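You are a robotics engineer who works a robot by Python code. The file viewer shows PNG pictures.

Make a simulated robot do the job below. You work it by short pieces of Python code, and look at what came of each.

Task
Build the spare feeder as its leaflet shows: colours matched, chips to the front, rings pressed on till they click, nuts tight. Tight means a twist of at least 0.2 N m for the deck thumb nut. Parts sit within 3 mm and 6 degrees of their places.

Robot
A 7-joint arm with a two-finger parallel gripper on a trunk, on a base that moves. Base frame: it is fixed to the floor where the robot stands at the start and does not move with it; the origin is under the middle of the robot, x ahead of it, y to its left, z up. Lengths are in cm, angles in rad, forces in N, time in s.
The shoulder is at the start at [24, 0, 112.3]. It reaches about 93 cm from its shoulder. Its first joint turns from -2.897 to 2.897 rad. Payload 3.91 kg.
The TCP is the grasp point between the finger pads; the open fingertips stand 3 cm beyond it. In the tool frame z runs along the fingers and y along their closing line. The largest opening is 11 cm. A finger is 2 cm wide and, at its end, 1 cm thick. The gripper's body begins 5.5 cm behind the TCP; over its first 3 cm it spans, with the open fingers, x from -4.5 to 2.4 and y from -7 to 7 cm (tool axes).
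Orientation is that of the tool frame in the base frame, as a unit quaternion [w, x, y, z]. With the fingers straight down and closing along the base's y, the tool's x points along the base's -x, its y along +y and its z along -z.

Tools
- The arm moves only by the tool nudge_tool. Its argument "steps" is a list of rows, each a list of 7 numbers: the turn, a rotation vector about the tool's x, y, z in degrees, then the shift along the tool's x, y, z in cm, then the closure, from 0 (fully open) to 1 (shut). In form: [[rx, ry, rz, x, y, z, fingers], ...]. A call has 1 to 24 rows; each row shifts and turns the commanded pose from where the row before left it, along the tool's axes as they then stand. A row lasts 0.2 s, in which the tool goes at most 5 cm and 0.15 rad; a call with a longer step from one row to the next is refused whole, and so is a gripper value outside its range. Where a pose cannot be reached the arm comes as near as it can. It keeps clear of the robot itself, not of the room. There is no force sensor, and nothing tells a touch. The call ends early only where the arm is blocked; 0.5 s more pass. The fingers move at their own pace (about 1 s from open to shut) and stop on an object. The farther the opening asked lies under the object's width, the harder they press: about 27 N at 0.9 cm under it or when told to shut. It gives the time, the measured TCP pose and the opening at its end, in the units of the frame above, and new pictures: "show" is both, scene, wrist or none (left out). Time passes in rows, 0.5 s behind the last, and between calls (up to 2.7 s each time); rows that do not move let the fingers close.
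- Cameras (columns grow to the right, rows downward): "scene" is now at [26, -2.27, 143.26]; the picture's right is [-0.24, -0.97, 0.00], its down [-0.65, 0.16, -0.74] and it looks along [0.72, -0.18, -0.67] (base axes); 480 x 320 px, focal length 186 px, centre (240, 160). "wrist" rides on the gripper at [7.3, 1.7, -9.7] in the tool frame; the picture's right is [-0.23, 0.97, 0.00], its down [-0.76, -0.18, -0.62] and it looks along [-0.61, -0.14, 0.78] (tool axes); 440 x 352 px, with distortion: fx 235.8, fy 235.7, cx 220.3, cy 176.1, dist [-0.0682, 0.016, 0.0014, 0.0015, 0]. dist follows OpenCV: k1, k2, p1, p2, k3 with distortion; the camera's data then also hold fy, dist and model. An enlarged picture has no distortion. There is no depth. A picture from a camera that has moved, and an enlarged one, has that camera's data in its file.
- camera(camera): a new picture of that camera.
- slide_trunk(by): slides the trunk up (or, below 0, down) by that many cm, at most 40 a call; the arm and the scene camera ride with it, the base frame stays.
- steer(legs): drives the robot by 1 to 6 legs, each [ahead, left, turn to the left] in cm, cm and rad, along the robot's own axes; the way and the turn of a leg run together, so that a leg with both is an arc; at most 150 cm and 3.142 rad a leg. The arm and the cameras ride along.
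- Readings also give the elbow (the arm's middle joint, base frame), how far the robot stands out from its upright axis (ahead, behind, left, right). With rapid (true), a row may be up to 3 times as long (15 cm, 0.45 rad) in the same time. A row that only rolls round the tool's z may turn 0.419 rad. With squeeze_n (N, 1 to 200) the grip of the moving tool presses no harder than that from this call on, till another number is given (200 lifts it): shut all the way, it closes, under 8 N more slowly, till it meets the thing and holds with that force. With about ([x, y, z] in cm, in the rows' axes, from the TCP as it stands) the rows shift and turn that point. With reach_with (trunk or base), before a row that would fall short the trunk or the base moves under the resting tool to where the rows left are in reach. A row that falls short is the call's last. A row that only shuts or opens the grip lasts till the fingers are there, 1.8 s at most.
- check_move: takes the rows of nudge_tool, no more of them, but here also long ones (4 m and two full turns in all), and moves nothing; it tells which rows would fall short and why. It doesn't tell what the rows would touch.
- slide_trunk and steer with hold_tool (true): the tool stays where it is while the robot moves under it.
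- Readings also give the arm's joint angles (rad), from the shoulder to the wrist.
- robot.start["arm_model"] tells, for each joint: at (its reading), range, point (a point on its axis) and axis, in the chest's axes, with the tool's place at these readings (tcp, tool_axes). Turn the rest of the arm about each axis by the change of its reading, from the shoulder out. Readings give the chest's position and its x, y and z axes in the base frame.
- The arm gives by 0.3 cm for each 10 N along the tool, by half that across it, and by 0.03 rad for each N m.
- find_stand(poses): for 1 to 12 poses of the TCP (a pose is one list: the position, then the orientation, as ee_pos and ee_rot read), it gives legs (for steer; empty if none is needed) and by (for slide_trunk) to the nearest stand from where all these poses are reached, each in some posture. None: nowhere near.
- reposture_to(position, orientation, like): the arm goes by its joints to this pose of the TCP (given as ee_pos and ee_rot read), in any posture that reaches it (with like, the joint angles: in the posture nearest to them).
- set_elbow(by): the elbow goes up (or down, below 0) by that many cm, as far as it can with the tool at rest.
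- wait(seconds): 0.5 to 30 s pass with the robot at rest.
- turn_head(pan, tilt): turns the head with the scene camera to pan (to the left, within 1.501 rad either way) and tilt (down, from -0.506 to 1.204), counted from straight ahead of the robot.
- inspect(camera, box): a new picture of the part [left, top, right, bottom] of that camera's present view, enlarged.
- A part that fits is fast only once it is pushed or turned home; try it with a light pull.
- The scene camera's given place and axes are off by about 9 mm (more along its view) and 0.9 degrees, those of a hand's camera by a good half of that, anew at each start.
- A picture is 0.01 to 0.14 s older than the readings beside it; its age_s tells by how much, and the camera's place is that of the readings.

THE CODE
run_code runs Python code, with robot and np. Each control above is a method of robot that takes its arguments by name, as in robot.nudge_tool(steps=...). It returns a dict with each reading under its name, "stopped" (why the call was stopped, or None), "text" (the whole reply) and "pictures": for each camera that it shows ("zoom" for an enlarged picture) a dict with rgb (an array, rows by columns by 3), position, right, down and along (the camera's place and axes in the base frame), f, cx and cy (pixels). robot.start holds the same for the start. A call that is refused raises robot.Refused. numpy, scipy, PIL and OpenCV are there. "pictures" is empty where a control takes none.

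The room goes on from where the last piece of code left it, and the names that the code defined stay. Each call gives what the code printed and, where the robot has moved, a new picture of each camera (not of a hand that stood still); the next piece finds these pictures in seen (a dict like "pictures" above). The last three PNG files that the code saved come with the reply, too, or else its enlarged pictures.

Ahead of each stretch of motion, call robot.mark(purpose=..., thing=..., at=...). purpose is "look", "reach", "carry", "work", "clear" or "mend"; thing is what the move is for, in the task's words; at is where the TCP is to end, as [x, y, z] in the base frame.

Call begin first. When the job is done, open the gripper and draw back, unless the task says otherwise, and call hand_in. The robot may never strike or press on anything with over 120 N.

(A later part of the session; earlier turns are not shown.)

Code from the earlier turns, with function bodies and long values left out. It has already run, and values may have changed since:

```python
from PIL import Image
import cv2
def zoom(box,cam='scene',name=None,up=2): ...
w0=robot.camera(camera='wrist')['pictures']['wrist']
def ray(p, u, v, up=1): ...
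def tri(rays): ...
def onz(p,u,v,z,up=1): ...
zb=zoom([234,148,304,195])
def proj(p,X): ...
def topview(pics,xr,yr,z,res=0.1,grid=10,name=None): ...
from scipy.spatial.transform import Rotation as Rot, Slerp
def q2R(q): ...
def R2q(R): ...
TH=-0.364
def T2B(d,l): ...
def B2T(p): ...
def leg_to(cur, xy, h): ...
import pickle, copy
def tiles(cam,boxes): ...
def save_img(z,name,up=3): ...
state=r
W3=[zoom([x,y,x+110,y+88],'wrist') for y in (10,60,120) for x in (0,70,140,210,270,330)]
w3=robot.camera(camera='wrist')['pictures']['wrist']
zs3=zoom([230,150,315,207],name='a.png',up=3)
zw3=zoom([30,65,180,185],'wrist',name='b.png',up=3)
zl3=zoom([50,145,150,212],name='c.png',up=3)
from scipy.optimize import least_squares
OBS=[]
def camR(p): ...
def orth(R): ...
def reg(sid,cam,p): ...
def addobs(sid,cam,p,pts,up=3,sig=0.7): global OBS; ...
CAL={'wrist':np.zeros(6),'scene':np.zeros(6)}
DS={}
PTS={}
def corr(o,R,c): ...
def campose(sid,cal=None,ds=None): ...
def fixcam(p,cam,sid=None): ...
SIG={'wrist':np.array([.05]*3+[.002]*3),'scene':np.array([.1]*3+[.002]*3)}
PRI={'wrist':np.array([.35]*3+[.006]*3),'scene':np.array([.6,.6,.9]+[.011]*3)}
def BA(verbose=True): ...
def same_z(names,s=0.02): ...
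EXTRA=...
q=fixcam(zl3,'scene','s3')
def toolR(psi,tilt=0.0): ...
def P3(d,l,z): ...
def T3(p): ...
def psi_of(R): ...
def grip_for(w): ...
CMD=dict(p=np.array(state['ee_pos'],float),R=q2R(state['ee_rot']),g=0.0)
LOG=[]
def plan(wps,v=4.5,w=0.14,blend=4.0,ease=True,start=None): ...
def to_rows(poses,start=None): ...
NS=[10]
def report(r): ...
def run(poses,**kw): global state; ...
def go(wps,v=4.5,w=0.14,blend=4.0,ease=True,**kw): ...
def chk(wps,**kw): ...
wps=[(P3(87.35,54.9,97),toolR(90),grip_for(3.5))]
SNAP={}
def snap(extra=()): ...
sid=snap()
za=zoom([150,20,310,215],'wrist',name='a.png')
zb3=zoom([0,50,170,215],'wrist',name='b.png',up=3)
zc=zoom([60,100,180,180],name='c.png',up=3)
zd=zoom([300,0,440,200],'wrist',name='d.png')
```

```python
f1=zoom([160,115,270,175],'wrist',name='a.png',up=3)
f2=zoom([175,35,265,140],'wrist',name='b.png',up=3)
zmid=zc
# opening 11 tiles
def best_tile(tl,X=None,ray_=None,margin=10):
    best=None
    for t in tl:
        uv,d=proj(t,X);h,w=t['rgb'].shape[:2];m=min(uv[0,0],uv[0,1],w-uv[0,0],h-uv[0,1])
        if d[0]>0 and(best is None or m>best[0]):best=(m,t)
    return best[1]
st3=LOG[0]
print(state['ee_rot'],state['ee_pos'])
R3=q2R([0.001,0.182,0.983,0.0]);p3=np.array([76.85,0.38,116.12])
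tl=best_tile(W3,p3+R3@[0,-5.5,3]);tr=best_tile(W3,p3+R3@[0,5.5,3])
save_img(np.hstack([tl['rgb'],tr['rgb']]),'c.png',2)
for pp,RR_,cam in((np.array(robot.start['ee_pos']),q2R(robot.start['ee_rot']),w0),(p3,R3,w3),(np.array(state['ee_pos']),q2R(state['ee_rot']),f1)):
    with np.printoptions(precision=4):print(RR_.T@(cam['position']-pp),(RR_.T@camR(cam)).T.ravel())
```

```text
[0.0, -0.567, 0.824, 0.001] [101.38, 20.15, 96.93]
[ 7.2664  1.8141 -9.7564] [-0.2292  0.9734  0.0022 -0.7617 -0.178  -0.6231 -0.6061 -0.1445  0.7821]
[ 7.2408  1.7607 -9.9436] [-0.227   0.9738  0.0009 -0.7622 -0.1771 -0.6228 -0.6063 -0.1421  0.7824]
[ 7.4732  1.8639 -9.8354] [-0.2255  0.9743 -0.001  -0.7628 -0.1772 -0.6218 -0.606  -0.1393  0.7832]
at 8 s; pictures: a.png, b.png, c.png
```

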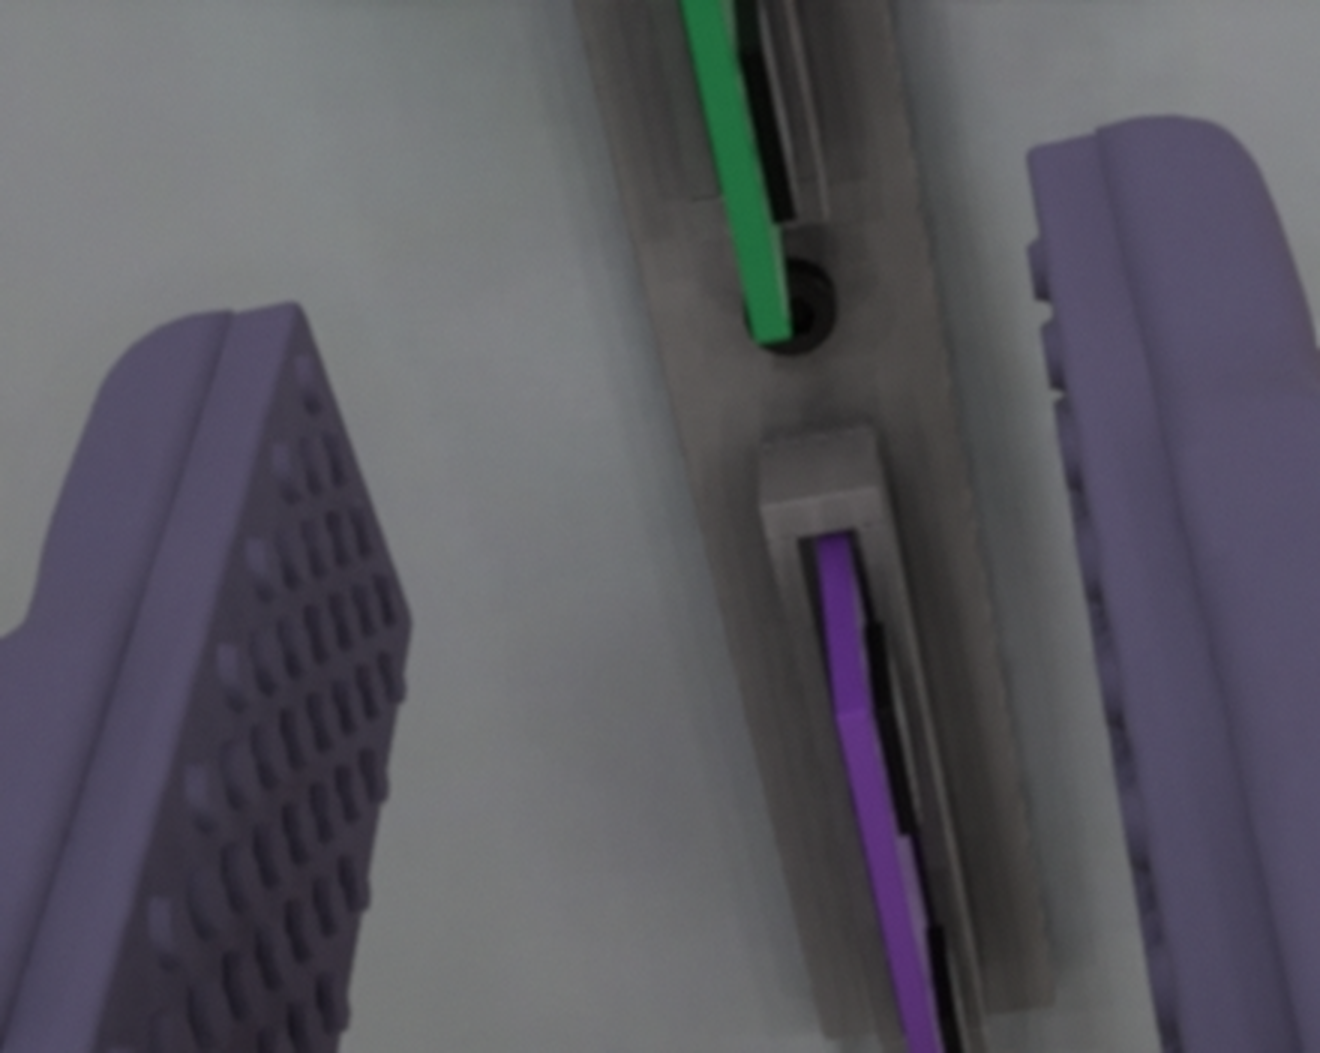

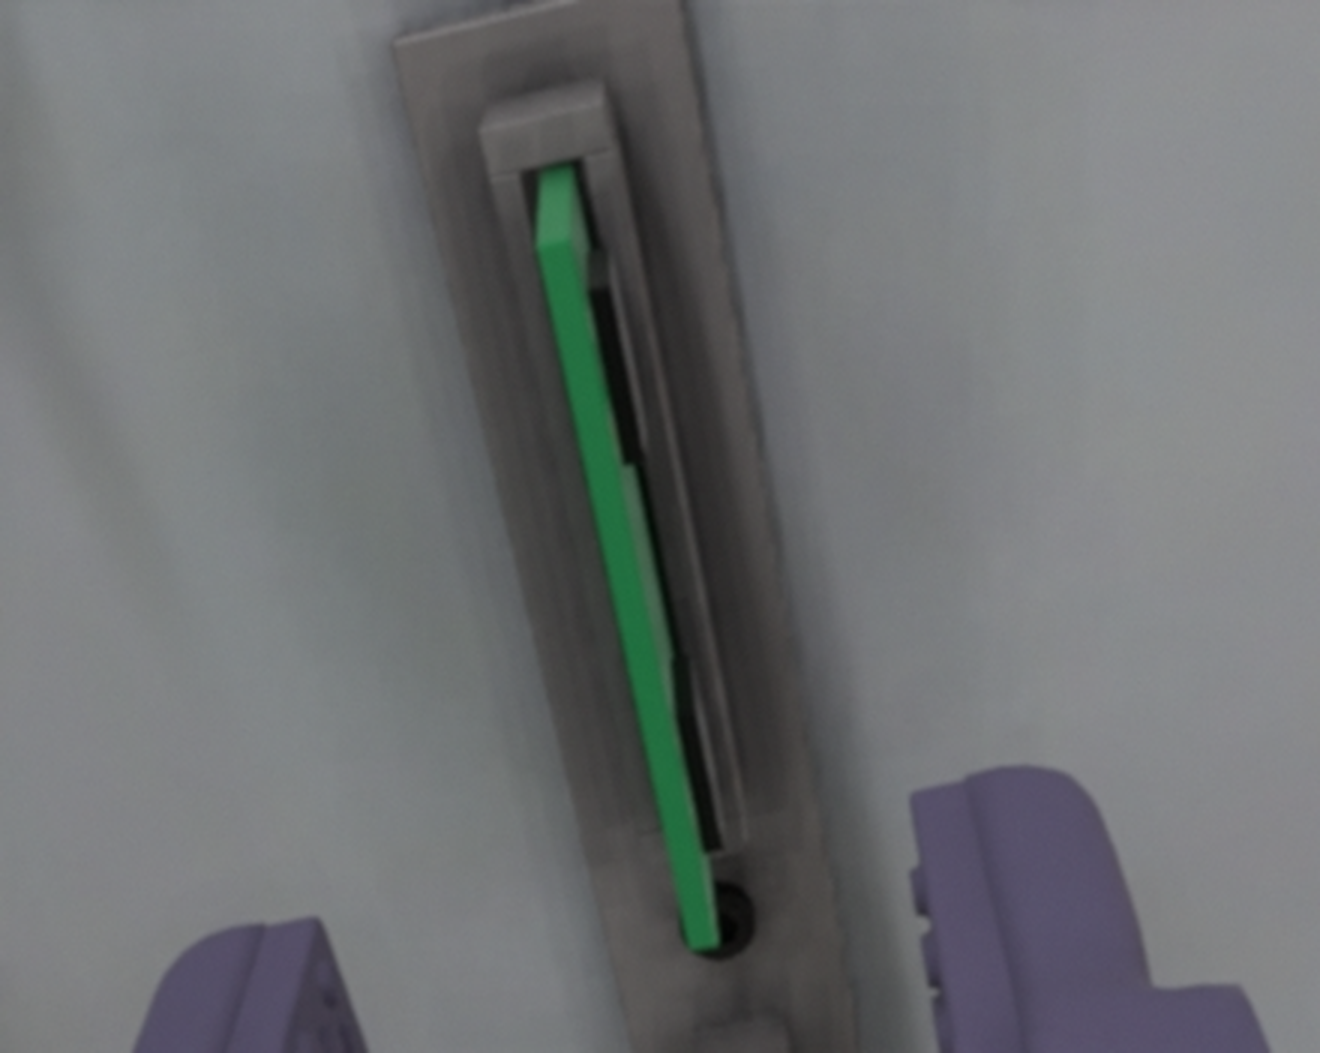

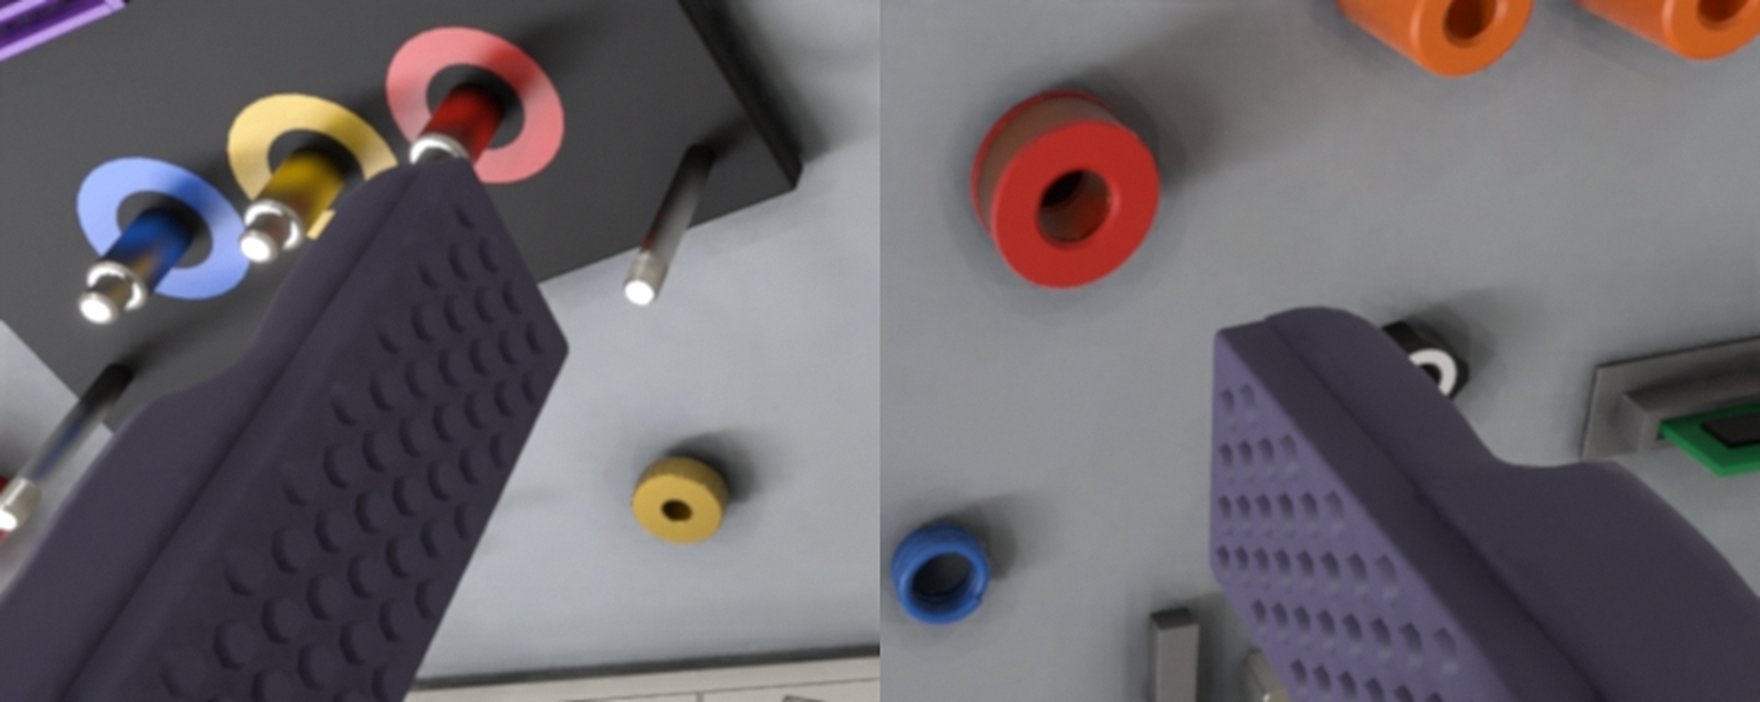

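```python
MR=orth(np.array([[-0.2272,0.9738,0.0007],[-0.7622,-0.1774,-0.6226],[-0.6061,-0.142,0.7826]]).T);MT=np.array([7.33,1.78,-9.79])
def nrm(p,u,v,up):
    return np.array([((u+.5)/up-.5-p['cx'])/p['f'],((v+.5)/up-.5-p['cy'])/p['f']])
FOBS=[(nrm(tl,465,160,2),1,-5.5),(nrm(tl,569,349,2),-1,-5.5),(nrm(tr,337,331,2),1,5.5),(nrm(tr,331,570,2),-1,5.5),
      (nrm(f1,297,302,3),1,-1.745),(nrm(f1,412,625,3),-1,-1.745),(nrm(f1,1028,152,3),1,1.745)]
def fing_res(c,w,dl):
    o,R=corr(MT,MR,c);e=[]
    for m,sx,y in FOBS:
        X=R.T@(np.array([sx*w,y+np.sign(y)*dl,3.0])-o);e+=list((X[:2]/X[2]-m)/0.0012)
    return np.array(e)
s=least_squares(lambda x:np.r_[fing_res(x[:6],x[6],x[7]),x[:6]/PRI['wrist']],np.r_[np.zeros(6),1,0])
print(s.x[:3],np.degrees(s.x[3:6]),s.x[6:],s.fun,np.sqrt(np.diag(np.linalg.inv(s.jac.T@s.jac))))
FW,FD=s.x[6:]
addobs('w11','wrist',f2,dict(cgR=(552,243),cgL=(703,948),hoFR=(688,-30),hoBR=(394,43)))
OBS=[o for o in OBS if o[1]!='hoFR']
addobs('w11','wrist',f1,dict(cvR=(850,712)))
addobs('w11','wrist',za,dict(cvL=(473,658),hoFR=(408,50)),up=2)
addobs('w11','wrist',zd,dict(pist=(590,411)),up=2)
addobs('w11','wrist',zb3,dict(dhFR=(673,267),dhBL=(164,954),dpFR=(304,447),dpF=(628,664),dpFL=(649,887),dpBL=(323,946),dpB=(26,790)))
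addobs('s11','scene',zmid,dict(dhFR=(957,469),dhBL=(825,108),dhBR=(1102,104),dpFR=(965,311),dpF=(808,364),dpFL=(698,314),dpBL=(770,176),dpB=(918,126),dpBR=(1023,171),cvL=(318,668),cvR=(513,669),cgL=(622,670),cgR=(815,671),hoFR=(902,777),hoBR=(926,713),coilR=(1233,939),hole1=(1022,786),nutA=(1298,39)))
addobs('w3','wrist',tr,dict(hoFR=(1596-880,366),hoBR=(1584-880,457)),up=2)
def g_f(P,c):
    return fing_res(c,FW,FD)
EXTRA=EXTRA[:8]+[g_f,same_z(['dhFR','dhBL','dhBR','dhFL']),same_z(['dpFR','dpF','dpFL','dpBL','dpB','dpBR'],0.04),same_z(['hoFR','hoBR'])]
BA()
for n in PTS:
    if n[0] in 'cdh':print(n,T3(PTS[n]))
def toolpose(p=None,sid=None):
    p=p or robot.camera(camera='wrist')['pictures']['wrist']
    q=fixcam(p,'wrist',sid);o,Rm=corr(MT,MR,CAL['wrist']);R=camR(q)@Rm.T
    return q['position']-R@o,R
p,R=toolpose(f1,'w11');print(T3(p),psi_of(R),R[:,2]);print(DS)
```

```text
[0.1  0.39 0.56] [-0.24 -0.07 -0.5 ] [0.97 0.07] [-0.18 -0.84  0.07  0.86 -0.31  0.37 -0.06 -0.85  0.33  0.55 -0.1   0.23  0.28 -0.22  0.3   1.11  1.6  -0.71 -0.22 -1.44] [0.06 0.08 0.05 0.01 0.   0.   0.01 0.02]
rms 0.44 n 124
wrist [0.13 0.39 0.56] [-0.23 -0.18 -0.55] +- [0.03 0.03 0.02] [0.13 0.1  0.07]
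scene [-0.25 -0.87  1.91] [0.18 0.15 0.75] +- [0.17 0.17 0.14] [0.16 0.14 0.12]
cgL [87.55 57.1  88.96]
cgR [87.43 51.5  88.98]
coilR [78.99 38.03 87.65]
cvR [87.63 60.3  88.98]
cvL [87.76 65.93 88.96]
dhBL [116.65  62.59  85.57]
dhFR [98.28 52.16 85.57]
dpB [113.78  57.58  86.99]
dpBL [111.29  62.07  87.  ]
dpF [101.74  57.53  87.  ]
dpFL [104.2   62.07  87.  ]
dpFR [104.25  53.04  87.  ]
hoBR [88.71 50.53 84.97]
hoFR [86.38 50.53 84.97]
hole1 [ 465.93  384.41 -467.69]
[87.46 54.8  97.  ] 90.05485394391974 [-0.  0. -1.]
{'s0': array([-0.01, -0.04,  0.  ,  0.  ,  0.  ,  0.  ]), 's3': array([ 0.01,  0.01,  0.05,  0.  , -0.  , -0.  ]), 'w3': array([-0.01, -0.03,  0.03,  0.  ,  0.  , -0.  ]), 'w0': array([ 0.  ,  0.  , -0.02, -0.  , -0.  ,  0.  ]), 'w11': array([-0.01,  0.02, -0.01, -0.  ,  0.  , -0.  ]), 's11': array([-0.02,  0.  , -0.03, -0.  ,  0.  ,  0.  ])}
at 8 s; pictures: none, as the robot has not moved
```

```python
OBS=[o for o in OBS if o[1]!='hole1'];BA(False)
def onplane(p,u,v,X,n,up=1):
    o,d=ray(p,u,v,up);return o+d*((X-o)@n)/(d@n)
q=fixcam(zl3,'scene','s3');X=(PTS['cgL']+PTS['cgR'])/2;u=PTS['cgL']-PTS['cgR'];u[2]=0;u/=np.linalg.norm(u);n=np.cross(u,[0,0,1])
for uv in[(925,181),(975,181),(1005,213),(1059,182),(1110,182),(1140,213)]:print('chip',T3(onplane(q,*uv,X-0.2*n,n,3)))
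for uv in[(950,226),(1178,226)]:print('card at holder top',T3(onplane(q,*uv,X-0.1*n,n,3)))
q=fixcam(f2,'wrist','w11')
print(T3(onz(q,536,245,88.97,3)),T3(onz(q,568,240,88.97,3)))
for n_ in PTS:
    if n_[0] in 'gvst' or n_[:2]in('pB','pF'):print(n_,T3(PTS[n_]))
```

```text
chip [87.34 56.57 88.3 ]
chip [87.31 55.35 88.3 ]
chip [87.31 55.32 86.97]
chip [87.27 53.31 88.27]
chip [87.24 52.06 88.28]
chip [87.24 51.96 86.99]
card at holder top [87.45 57.11 86.27]
card at holder top [87.33 51.38 86.3 ]
[87.55 51.49 88.97] [87.32 51.5  88.97]
gBL [75.91  8.48 87.52]
gBR [76.93  2.17 87.52]
gFL [74.96  8.35 87.53]
gFR [76.    2.02 87.53]
pBL [85.56 14.2  86.23]
pBR [88.93 -7.41 86.23]
pFL [71.88 12.06 86.23]
pFR [75.33 -9.54 86.23]
sBL [84.1  12.21 92.39]
sBR [86.88 -5.92 92.4 ]
sFL [73.86 10.6  92.39]
sFR [76.7  -7.57 92.4 ]
tB [83.13 -2.08 89.98]
tR [81.7   7.38 89.98]
tY [82.41  2.63 89.98]
vBL [77.03  1.41 87.53]
vBR [78.05 -4.92 87.52]
vFL [76.06  1.26 87.53]
vFR [77.09 -5.08 87.53]
sp1 [76.36 44.89 89.52]
sp2 [77.09 49.43 89.52]
at 8 s; pictures: none, as the robot has not moved
```

```python
OFF=dict(p=np.zeros(3),R=np.eye(3));HIST=[]
def sync(update=True,verbose=True):
    w=robot.camera(camera='wrist')['pictures']['wrist'];p,R=toolpose(w)
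    dp=p-CMD['p'];dR=R@CMD['R'].T
    HIST.append((NS[0],p,R,copy.deepcopy(CMD),np.array(state['ee_pos']),q2R(state['ee_rot'])))
    if verbose:print('cam-tcp',T3(p),'psi %.2f'%psi_of(R),'zaxis(deg)',np.degrees(T3(R[:,2])[:2]),'| minus cmd',T3(dp),np.degrees(T3(Rot.from_matrix(dR).as_rotvec())))
    if update:OFF['p']=dp;OFF['R']=dR
    return p,R
def A(p,R=None,g=None,*v):
    return (np.array(p)-OFF['p'],None if R is None else OFF['R'].T@R,g,*v)
sync()
go([A(P3(87.49,54.32,93),toolR(88.9),grip_for(2.2),2.5),A(P3(87.49,54.32,90.45),toolR(88.9),grip_for(1.8),1.5)])
sync(False)
g1=zoom([160,70,290,200],'wrist',name='a.png',up=3)
```

```text
cam-tcp [87.45 54.78 96.97] psi 90.02 zaxis(deg) [-0.21  0.04] | minus cmd [ 0.1  -0.12 -0.03] [0.04 0.21 0.02]
t 9.9 tcp [87.71 54.5  90.55] psi 88.93 err [0.32 0.06 0.07] [ 0.05  0.   -0.06] open 2.19 q [-1.48  1.67  1.72  1.41  1.45  1.44  1.67] elbow [ 52.17  48.17 115.15] chest z 112.1 
cam-tcp [87.62 54.56 90.64] psi 88.98 zaxis(deg) [ 0.16 -0.12] | minus cmd [0.23 0.12 0.16] [-0.09  0.04  0.1 ]
at 10 s; pictures: scene, wrist, a.png
```

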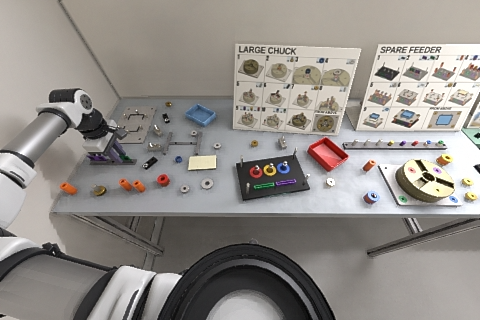

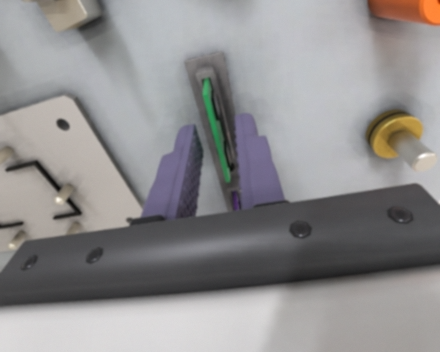

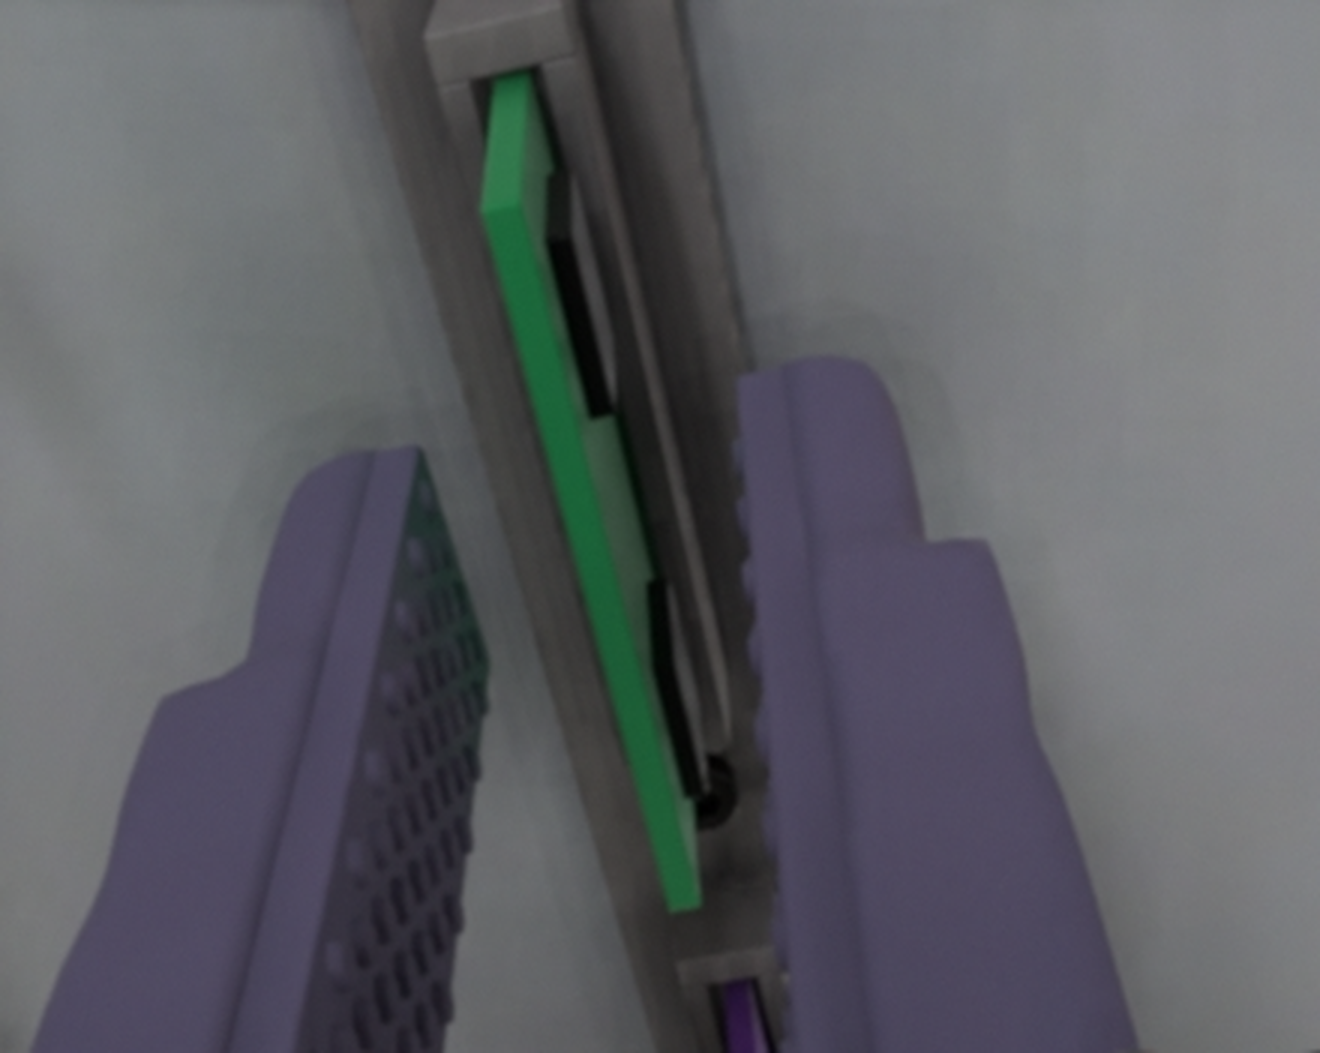

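```python
def toolcam(p):
    """picture with its camera expressed in the tool frame"""
    o,R=corr(MT,MR,CAL['wrist']);q=dict(p);q.update(position=o,right=R[:,0],down=R[:,1],along=R[:,2]);return q
def card_in_tool(p,near,far,L=5.6,up=3):
    q=toolcam(p);a=onz(q,*near,0,up);b=onz(q,*far,0,up);o=q['position'];k=L/np.linalg.norm(a-b)
    a=o+(a-o)*k;b=o+(b-o)*k
    return (a+b)/2,np.degrees(np.arctan2((a-b)[1],(a-b)[0]))
print(card_in_tool(g1,(501,210),(684,910)),card_in_tool(f2,(552,243),(703,948)))
addobs('w12','wrist',g1,dict(cgR=(501,210),cgL=(684,910)))
g2=zoom([20,90,150,215],'wrist',name='a.png',up=2);g3=zoom([330,80,440,190],'wrist',name='b.png',up=2);g4=zoom([160,30,260,110],'wrist',name='c.png',up=2)
```

```text
(array([0.18, 0.05, 1.58]), np.float64(0.39185400238417495)) (array([ 0.51, -0.05,  8.02]), np.float64(1.2681067039148273))
at 10 s; pictures: a.png, b.png, c.png
```

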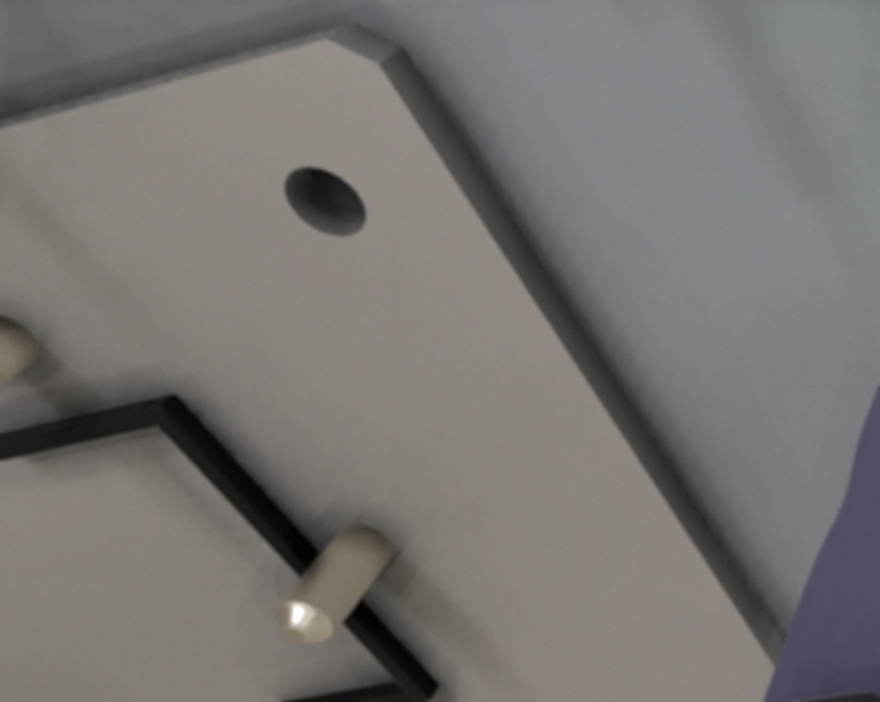

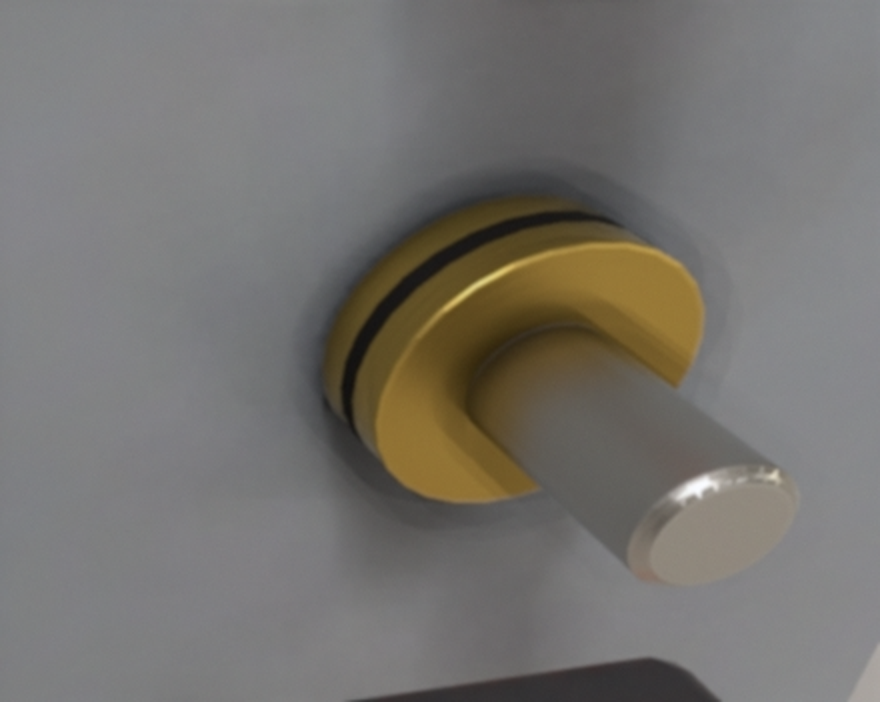

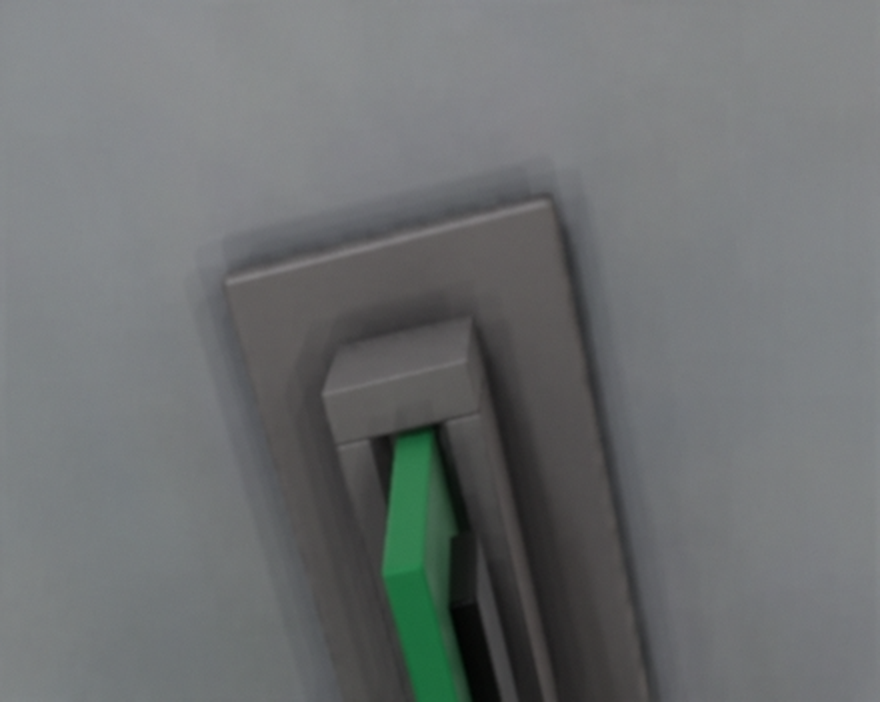

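```python
addobs('w12','wrist',g2,dict(dhFR=(326,201),dpF=(304,628)),up=2);addobs('w12','wrist',g3,dict(pist=(722,533)),up=2);addobs('w12','wrist',g4,dict(hoBR=(227,282),hoFR=(551,200)),up=2)
SIG['wrist']=np.array([.08]*3+[.002]*3)
def rel(dt=(0,0,0),rz=0,g=None,v=None,base=None):
    b=base or CMD
    wp=(b['p']+b['R']@np.array(dt,float),b['R']@Rot.from_rotvec([0,0,np.radians(rz)]).as_matrix(),g)
    return wp+((v,) if v else ())
def hold(g=None,n=1): return [(CMD['p'],CMD['R'],CMD['g'] if g is None else g)]*n
w=rel((0.18,0.05,0.05),0.3,grip_for(1.0))
run([w,(w[0],w[1],1.0)])
sync(False)
g1=zoom([160,70,290,200],'wrist',name='a.png',up=3)
```

```text
t 10.7 tcp [87.61 54.23 90.47] psi 88.68 err [ 0.27 -0.03  0.04] [ 0.14  0.06 -0.11] open 0.3 q [-1.48  1.67  1.72  1.42  1.45  1.44  1.67] elbow [ 51.82  48.01 115.41] chest z 112.11 
cam-tcp [87.51 54.31 90.62] psi 88.64 zaxis(deg) [ 0.26 -0.01] | minus cmd [0.17 0.05 0.19] [ 0.03 -0.05  0.07]
at 11 s; pictures: scene, wrist, a.png
```

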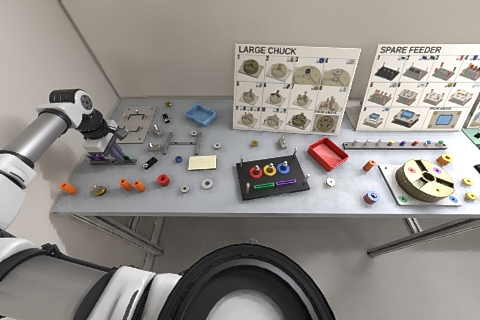

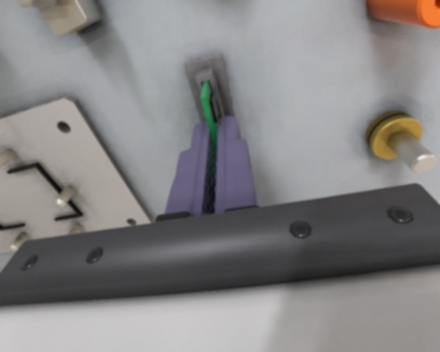

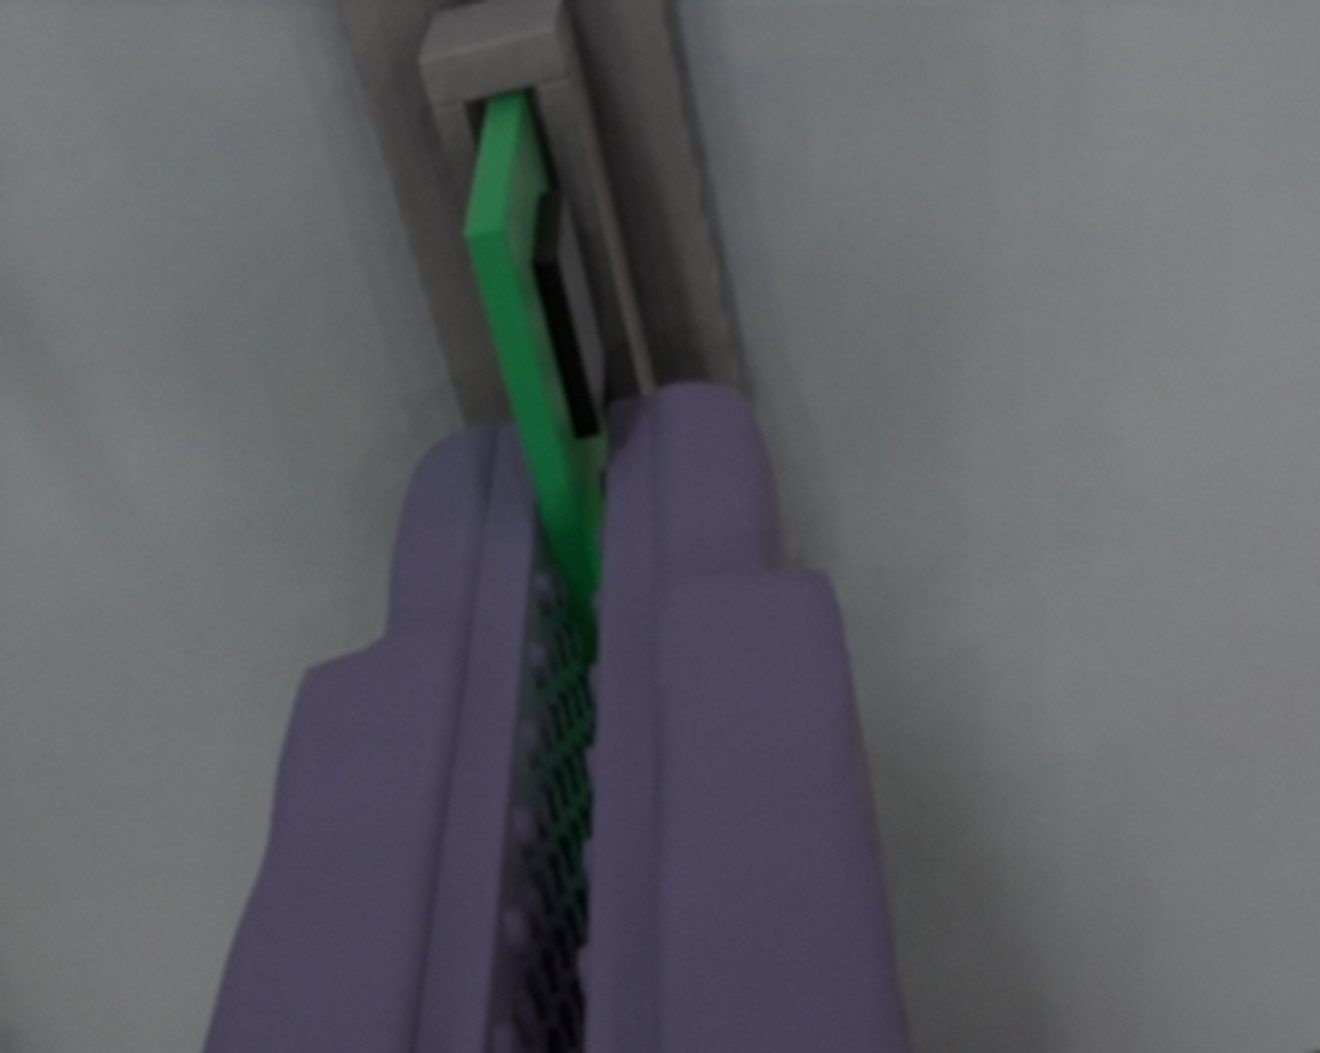

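```python
print(onz(toolcam(g1),485,234,1.55,3))
def socket(c):
    Q=[PTS[c+k] for k in('BL','FL','BR','FR')];m=np.mean(Q,0);return m
def base_psi():
    u=(PTS['sBL']+PTS['sFL']-PTS['sBR']-PTS['sFR'])+ (PTS['pBL']+PTS['pFL']-PTS['pBR']-PTS['pFR']);u=B2T(u);return np.degrees(np.arctan2(u[1],u[0]))
BA(False)
print(T3(socket('g')),T3(socket('v')),base_psi())
OFF['p']=P3(0.17,0,0.08);OFF['R']=np.eye(3)
tg=socket('g')
robot.mark(purpose='carry',thing='green card',at=list(tg+[0,0,4.3]))
go([(CMD['p']+[0,0,2.5],None,None,1.5),(CMD['p']+[0,0,9.5],None,None,3.5),A(tg+[0,0,13],toolR(base_psi())),A(tg+[0,0,6.6],None,None,2.5)],blend=5)
sync()
sid=snap()
g1=zoom([150,50,290,190],'wrist',name='a.png',up=3)
g2=zoom([225,140,315,200],name='b.png',up=3)
```

```text
[ 2.87 -0.06  1.55]
[75.95  5.31 87.52] [77.05 -1.77 87.52] 98.81297028094978
t 14.8 tcp [75.95  5.19 94.1 ] psi 98.51 err [ 0.16 -0.12  0.06] [-0.31  0.2   0.3 ] open 0.3 q [-0.98  1.8   1.59  2.43  1.42  1.38 -0.01] elbow [ 67.78  39.84 120.7 ] chest z 112.51 
cam-tcp [75.97  5.34 94.1 ] psi 98.50 zaxis(deg) [-0.35 -0.26] | minus cmd [0.19 0.03 0.06] [-0.26  0.35 -0.31]
at 15 s; pictures: scene, wrist, a.png, b.png
```

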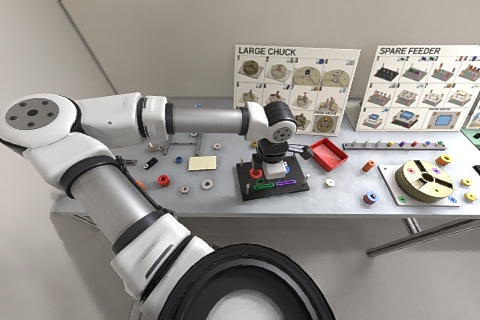

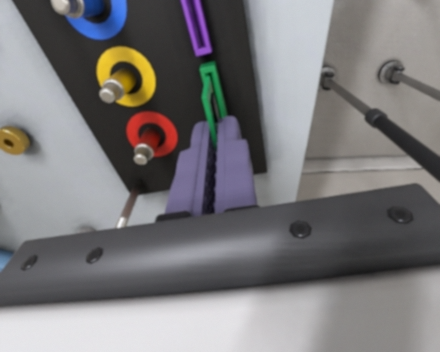

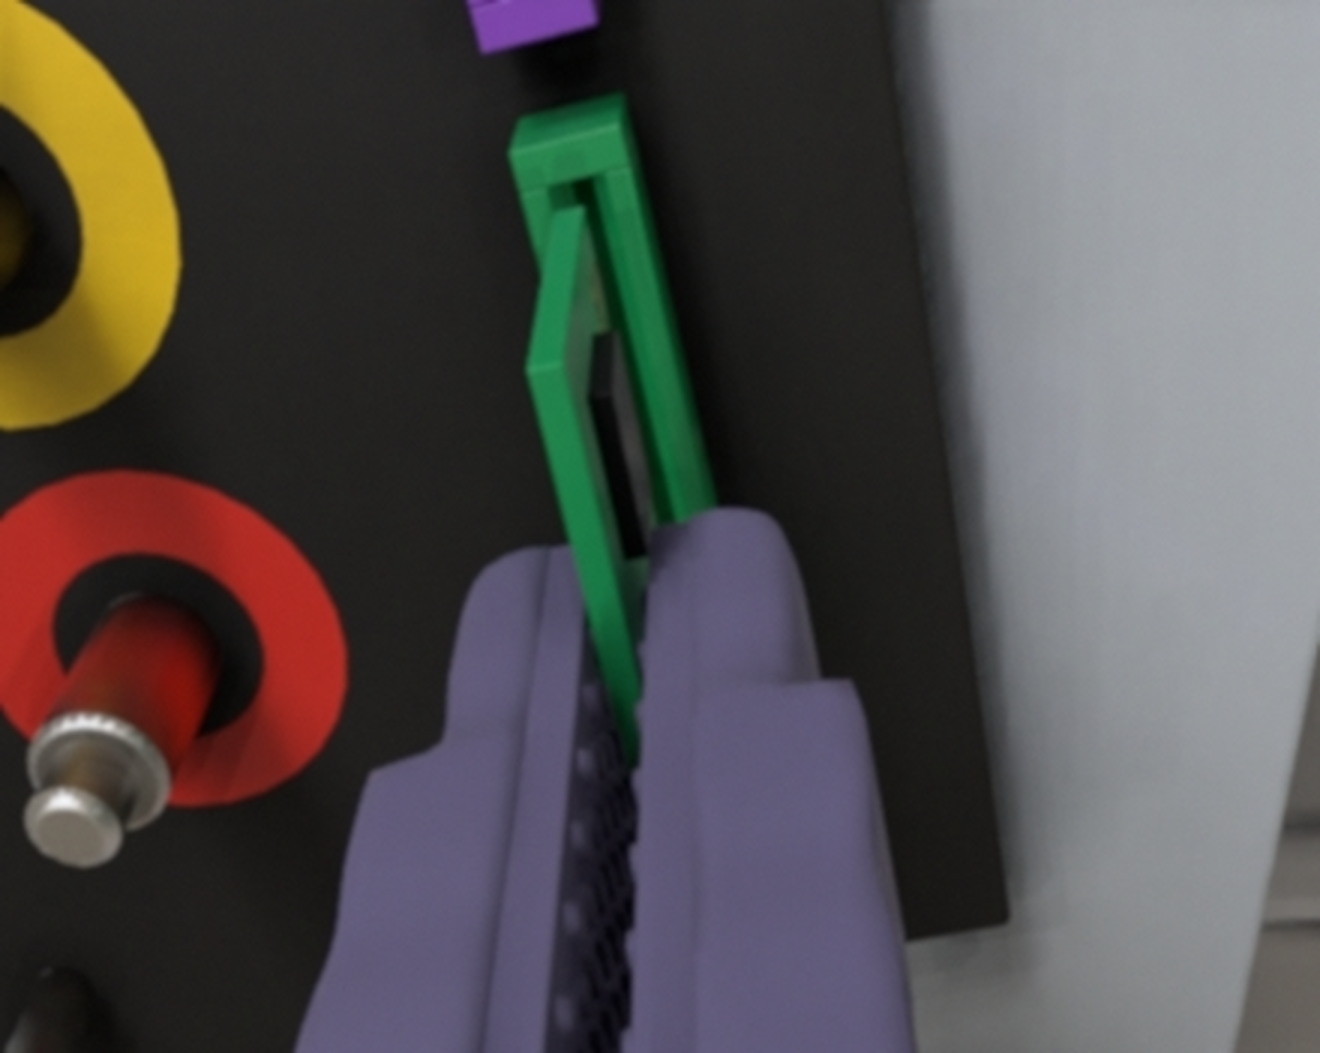

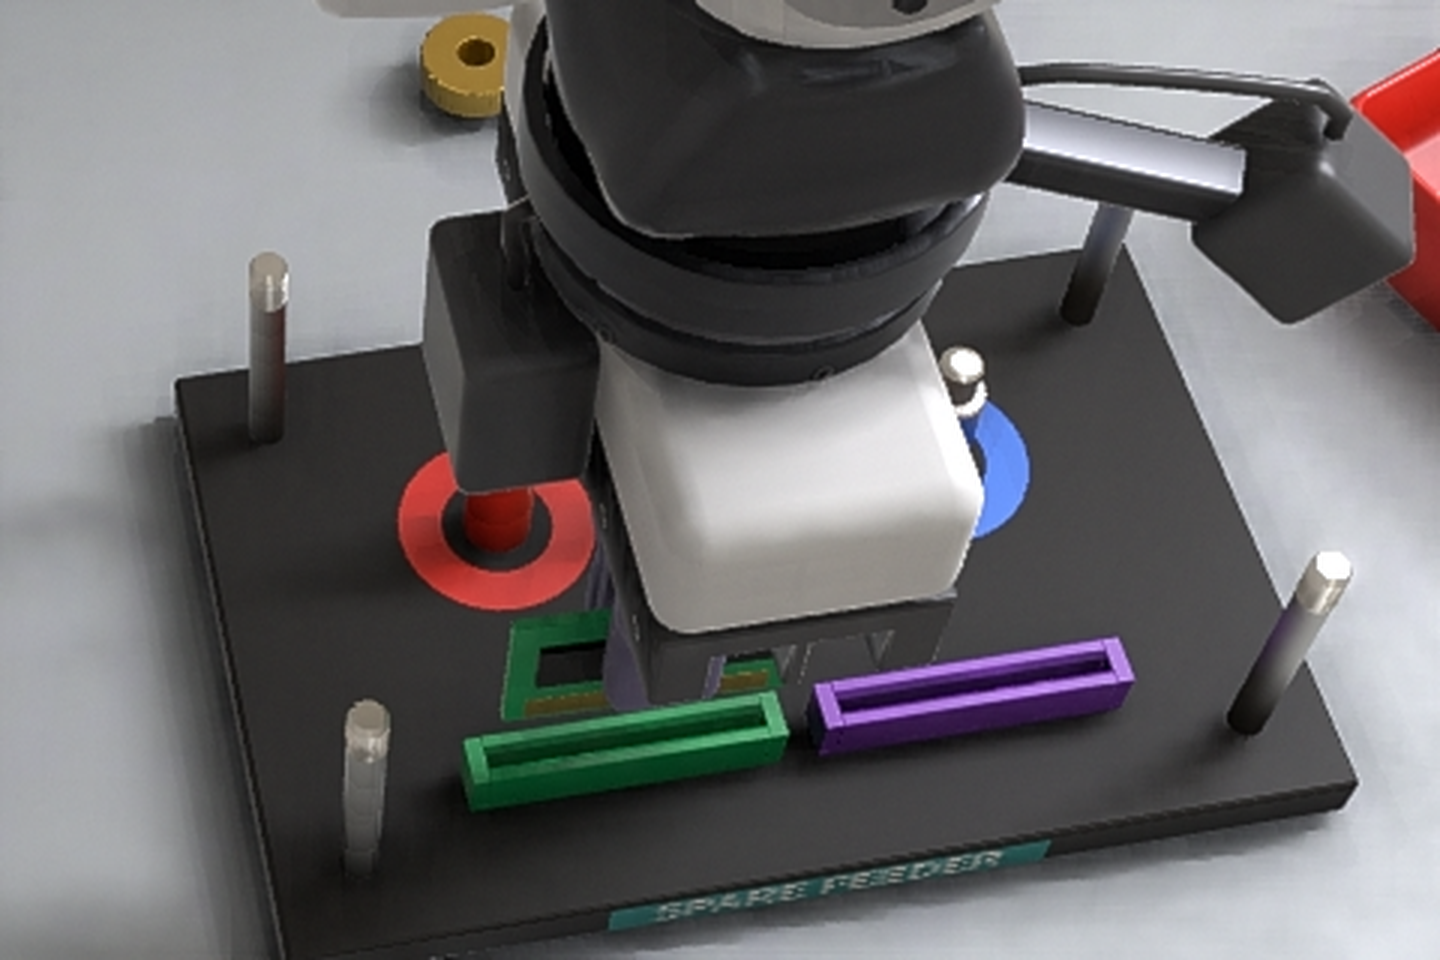

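```python
from scipy.ndimage import map_coordinates, gaussian_filter
LIVE={}
def live(cam):
    k=(cam,NS[0])
    if k not in LIVE:LIVE[k]=robot.camera(camera=cam)['pictures'][cam]
    return LIVE[k]
def look(X,size=None,cam='wrist',px=None,name=None,up=2):
    p=fixcam(live(cam),cam,cam[0]+str(NS[0]));uv,d=proj(p,X);u,v=uv[0];H,W=p['rgb'].shape[:2]
    h=px or max(H/6,size*p['f']/d[0]);w=h*W/H
    u=np.clip(u,w/2,W-w/2);v=np.clip(v,h/2,H-h/2)
    return zoom([int(max(0,u-w/2)),int(max(0,v-h/2)),int(min(W,u+w/2)),int(min(H,v+h/2))],cam,name,up)
def circ(q,X,r,srch=0.25,score=None,fix_r=False,n=120,iters=3,tol=None,sign=0,arc=None,minfrac=0.25):
    """q: picture with camera in the frame of X; circle in plane z=X[2]. returns centre, radius, inlier px"""
    im=q['rgb'].astype(float);im=im if score is None else score(im)[...,None]
    im=gaussian_filter(im,(0.8,0.8,0));X=np.array(X,float);H,W=im.shape[:2]
    pxs=proj(q,X)[1][0]/q['f'];tol=tol or max(0.012,0.8*pxs);r0=r;rng=np.random.default_rng(0)
    for it in range(iters):
        th=np.linspace(0,2*np.pi,n,endpoint=False) if arc is None else np.radians(np.linspace(*arc,n))
        rr=r+np.linspace(-srch,srch,81);D=np.stack([np.cos(th),np.sin(th),0*th],1)
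        Pp=X+D[:,None]*rr[None,:,None];uv=proj(q,Pp.reshape(-1,3))[0]
        ok=((uv[:,0]>1)&(uv[:,0]<W-2)&(uv[:,1]>1)&(uv[:,1]<H-2)).reshape(n,-1).all(1)
        pr=np.stack([map_coordinates(im[...,c],[uv[:,1],uv[:,0]],order=3,mode='nearest') for c in range(im.shape[2])],-1).reshape(n,len(rr),-1)
        g=np.gradient(pr,axis=1);g=np.linalg.norm(g,axis=2) if not sign else np.maximum(sign*g.sum(2),0)
        g[:,:2]=0;g[:,-2:]=0;k=g.argmax(1);st=g.max(1);ok&=(st>minfrac*np.percentile(st[ok],80))&(k>2)&(k<len(rr)-3)
        E=(X+D*rr[k][:,None])[ok][:,:2];best=None
        for _ in range(400):
            S=E[rng.choice(len(E),3,replace=False)]
            try:c=np.linalg.solve(2*(S[1:]-S[0]),(S[1:]**2).sum(1)-(S[0]**2).sum())
            except Exception:continue
            R_=np.linalg.norm(S[0]-c)
            if abs(R_-r0)>(0.03 if fix_r else 0.15*r0+0.03):continue
            m=np.abs(np.linalg.norm(E-c,axis=1)-R_)<tol
            if best is None or m.sum()>best[0].sum():best=(m,c,R_)
        m,c,R_=best
        for _ in range(3):
            s=least_squares(lambda x:np.linalg.norm(E[m]-x[:2],axis=1)-(r0 if fix_r else x[2]),[*c,R_]);c=s.x[:2];R_=r0 if fix_r else s.x[2]
            m=np.abs(np.linalg.norm(E-c,axis=1)-R_)<1.3*tol
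        X[:2]=c;r=R_;srch=max(srch*0.4,4*pxs)
    return X,r,proj(q,np.c_[E[m],np.full(m.sum(),X[2])])[0],m.sum()/n
def draw(q,items,up=2):
    im=np.array(Image.fromarray(q['rgb']).resize((q['rgb'].shape[1]*up,q['rgb'].shape[0]*up),Image.LANCZOS))
    for uv,col in items:
        for u,v in np.atleast_2d(uv):cv2.circle(im,(int(round((u+.5)*up-.5)),int(round((v+.5)*up-.5))),1,col,-1)
    return im
def ring3(X,r,n=60):
    th=np.linspace(0,2*np.pi,n,endpoint=False);return np.array(X)+r*np.stack([np.cos(th),np.sin(th),0*th],1)
def sheet(ims,name='a.png',cols=2):
    h=max(i.shape[0] for i in ims);w=max(i.shape[1] for i in ims);rows=(len(ims)+cols-1)//cols
    o=np.zeros((rows*h,min(cols,len(ims))*w,3),np.uint8)
    for k,i in enumerate(ims):o[k//cols*h:k//cols*h+i.shape[0],k%cols*w:k%cols*w+i.shape[1]]=i
    Image.fromarray(o).save(name)
def obs_circle(name,X,r,pic,cam,sid,sig=0.6,up=1,add=True,**kw):
    q=fixcam(pic,cam,sid);Xc,rc,e,fr=circ(q,X,r,**kw);uv=proj(q,Xc)[0][0]
    if add:addobs(sid,cam,pic,{name:uv},up=1,sig=sig)
    print(name,sid,T3(Xc),'r %.3f frac %.2f'%(rc,fr))
    return draw(q,[(e,(0,255,0)),(uv,(255,0,255))],up),Xc,rc
sc_red=lambda im:im[...,0]-(im[...,1]+im[...,2])/2
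sc_yel=lambda im:(im[...,0]+im[...,1])/2-im[...,2]
sc_blu=lambda im:im[...,2]-(im[...,0]+im[...,1])/2
sc_lum=lambda im:im.mean(2)
ims=[];zp=PTS['pBL'][2];sid='w%d'%NS[0]
for k,sc in(('R',sc_red),('Y',sc_yel),('B',sc_blu)):
    X=np.r_[PTS['t'+k][:2],zp]
    for pic,cam,s_ in((look(X,6),'wrist',sid),(zs3,'scene','s3'),(zb,'scene','s0'),(zw3,'wrist','w3')):
        try:ims.append(obs_circle('a'+k,X,2.1,pic,cam,s_,score=sc,sign=-1,srch=0.35,sig=0.5)[0])
        except Exception as e:print(k,s_,e)
sheet(ims,'a.png',4)
g3=zoom([150,0,250,80],'wrist',name='b.png',up=2);g4=zoom([40,0,170,110],'wrist',name='c.png',up=2)
```

```text
aR w14 [81.79  7.6  86.23] r 2.117 frac 0.88
aR s3 [81.74  7.42 86.23] r 2.115 frac 0.89
aR s0 [81.77  7.44 86.23] r 2.111 frac 0.90
aR w3 [81.74  7.33 86.23] r 2.140 frac 0.86
aY w14 [82.53  2.82 86.23] r 2.115 frac 0.89
aY s3 [82.48  2.68 86.23] r 2.114 frac 0.89
aY s0 [82.51  2.69 86.23] r 2.108 frac 0.89
aY w3 [82.48  2.57 86.23] r 2.141 frac 0.59
aB w14 [83.27 -1.96 86.23] r 2.118 frac 0.47
aB s3 [83.21 -2.07 86.23] r 2.116 frac 0.88
aB s0 [83.24 -2.06 86.23] r 2.111 frac 0.89
aB w3 [83.23 -2.18 86.23] r 2.140 frac 0.82
at 15 s; pictures: a.png, b.png, c.png
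```

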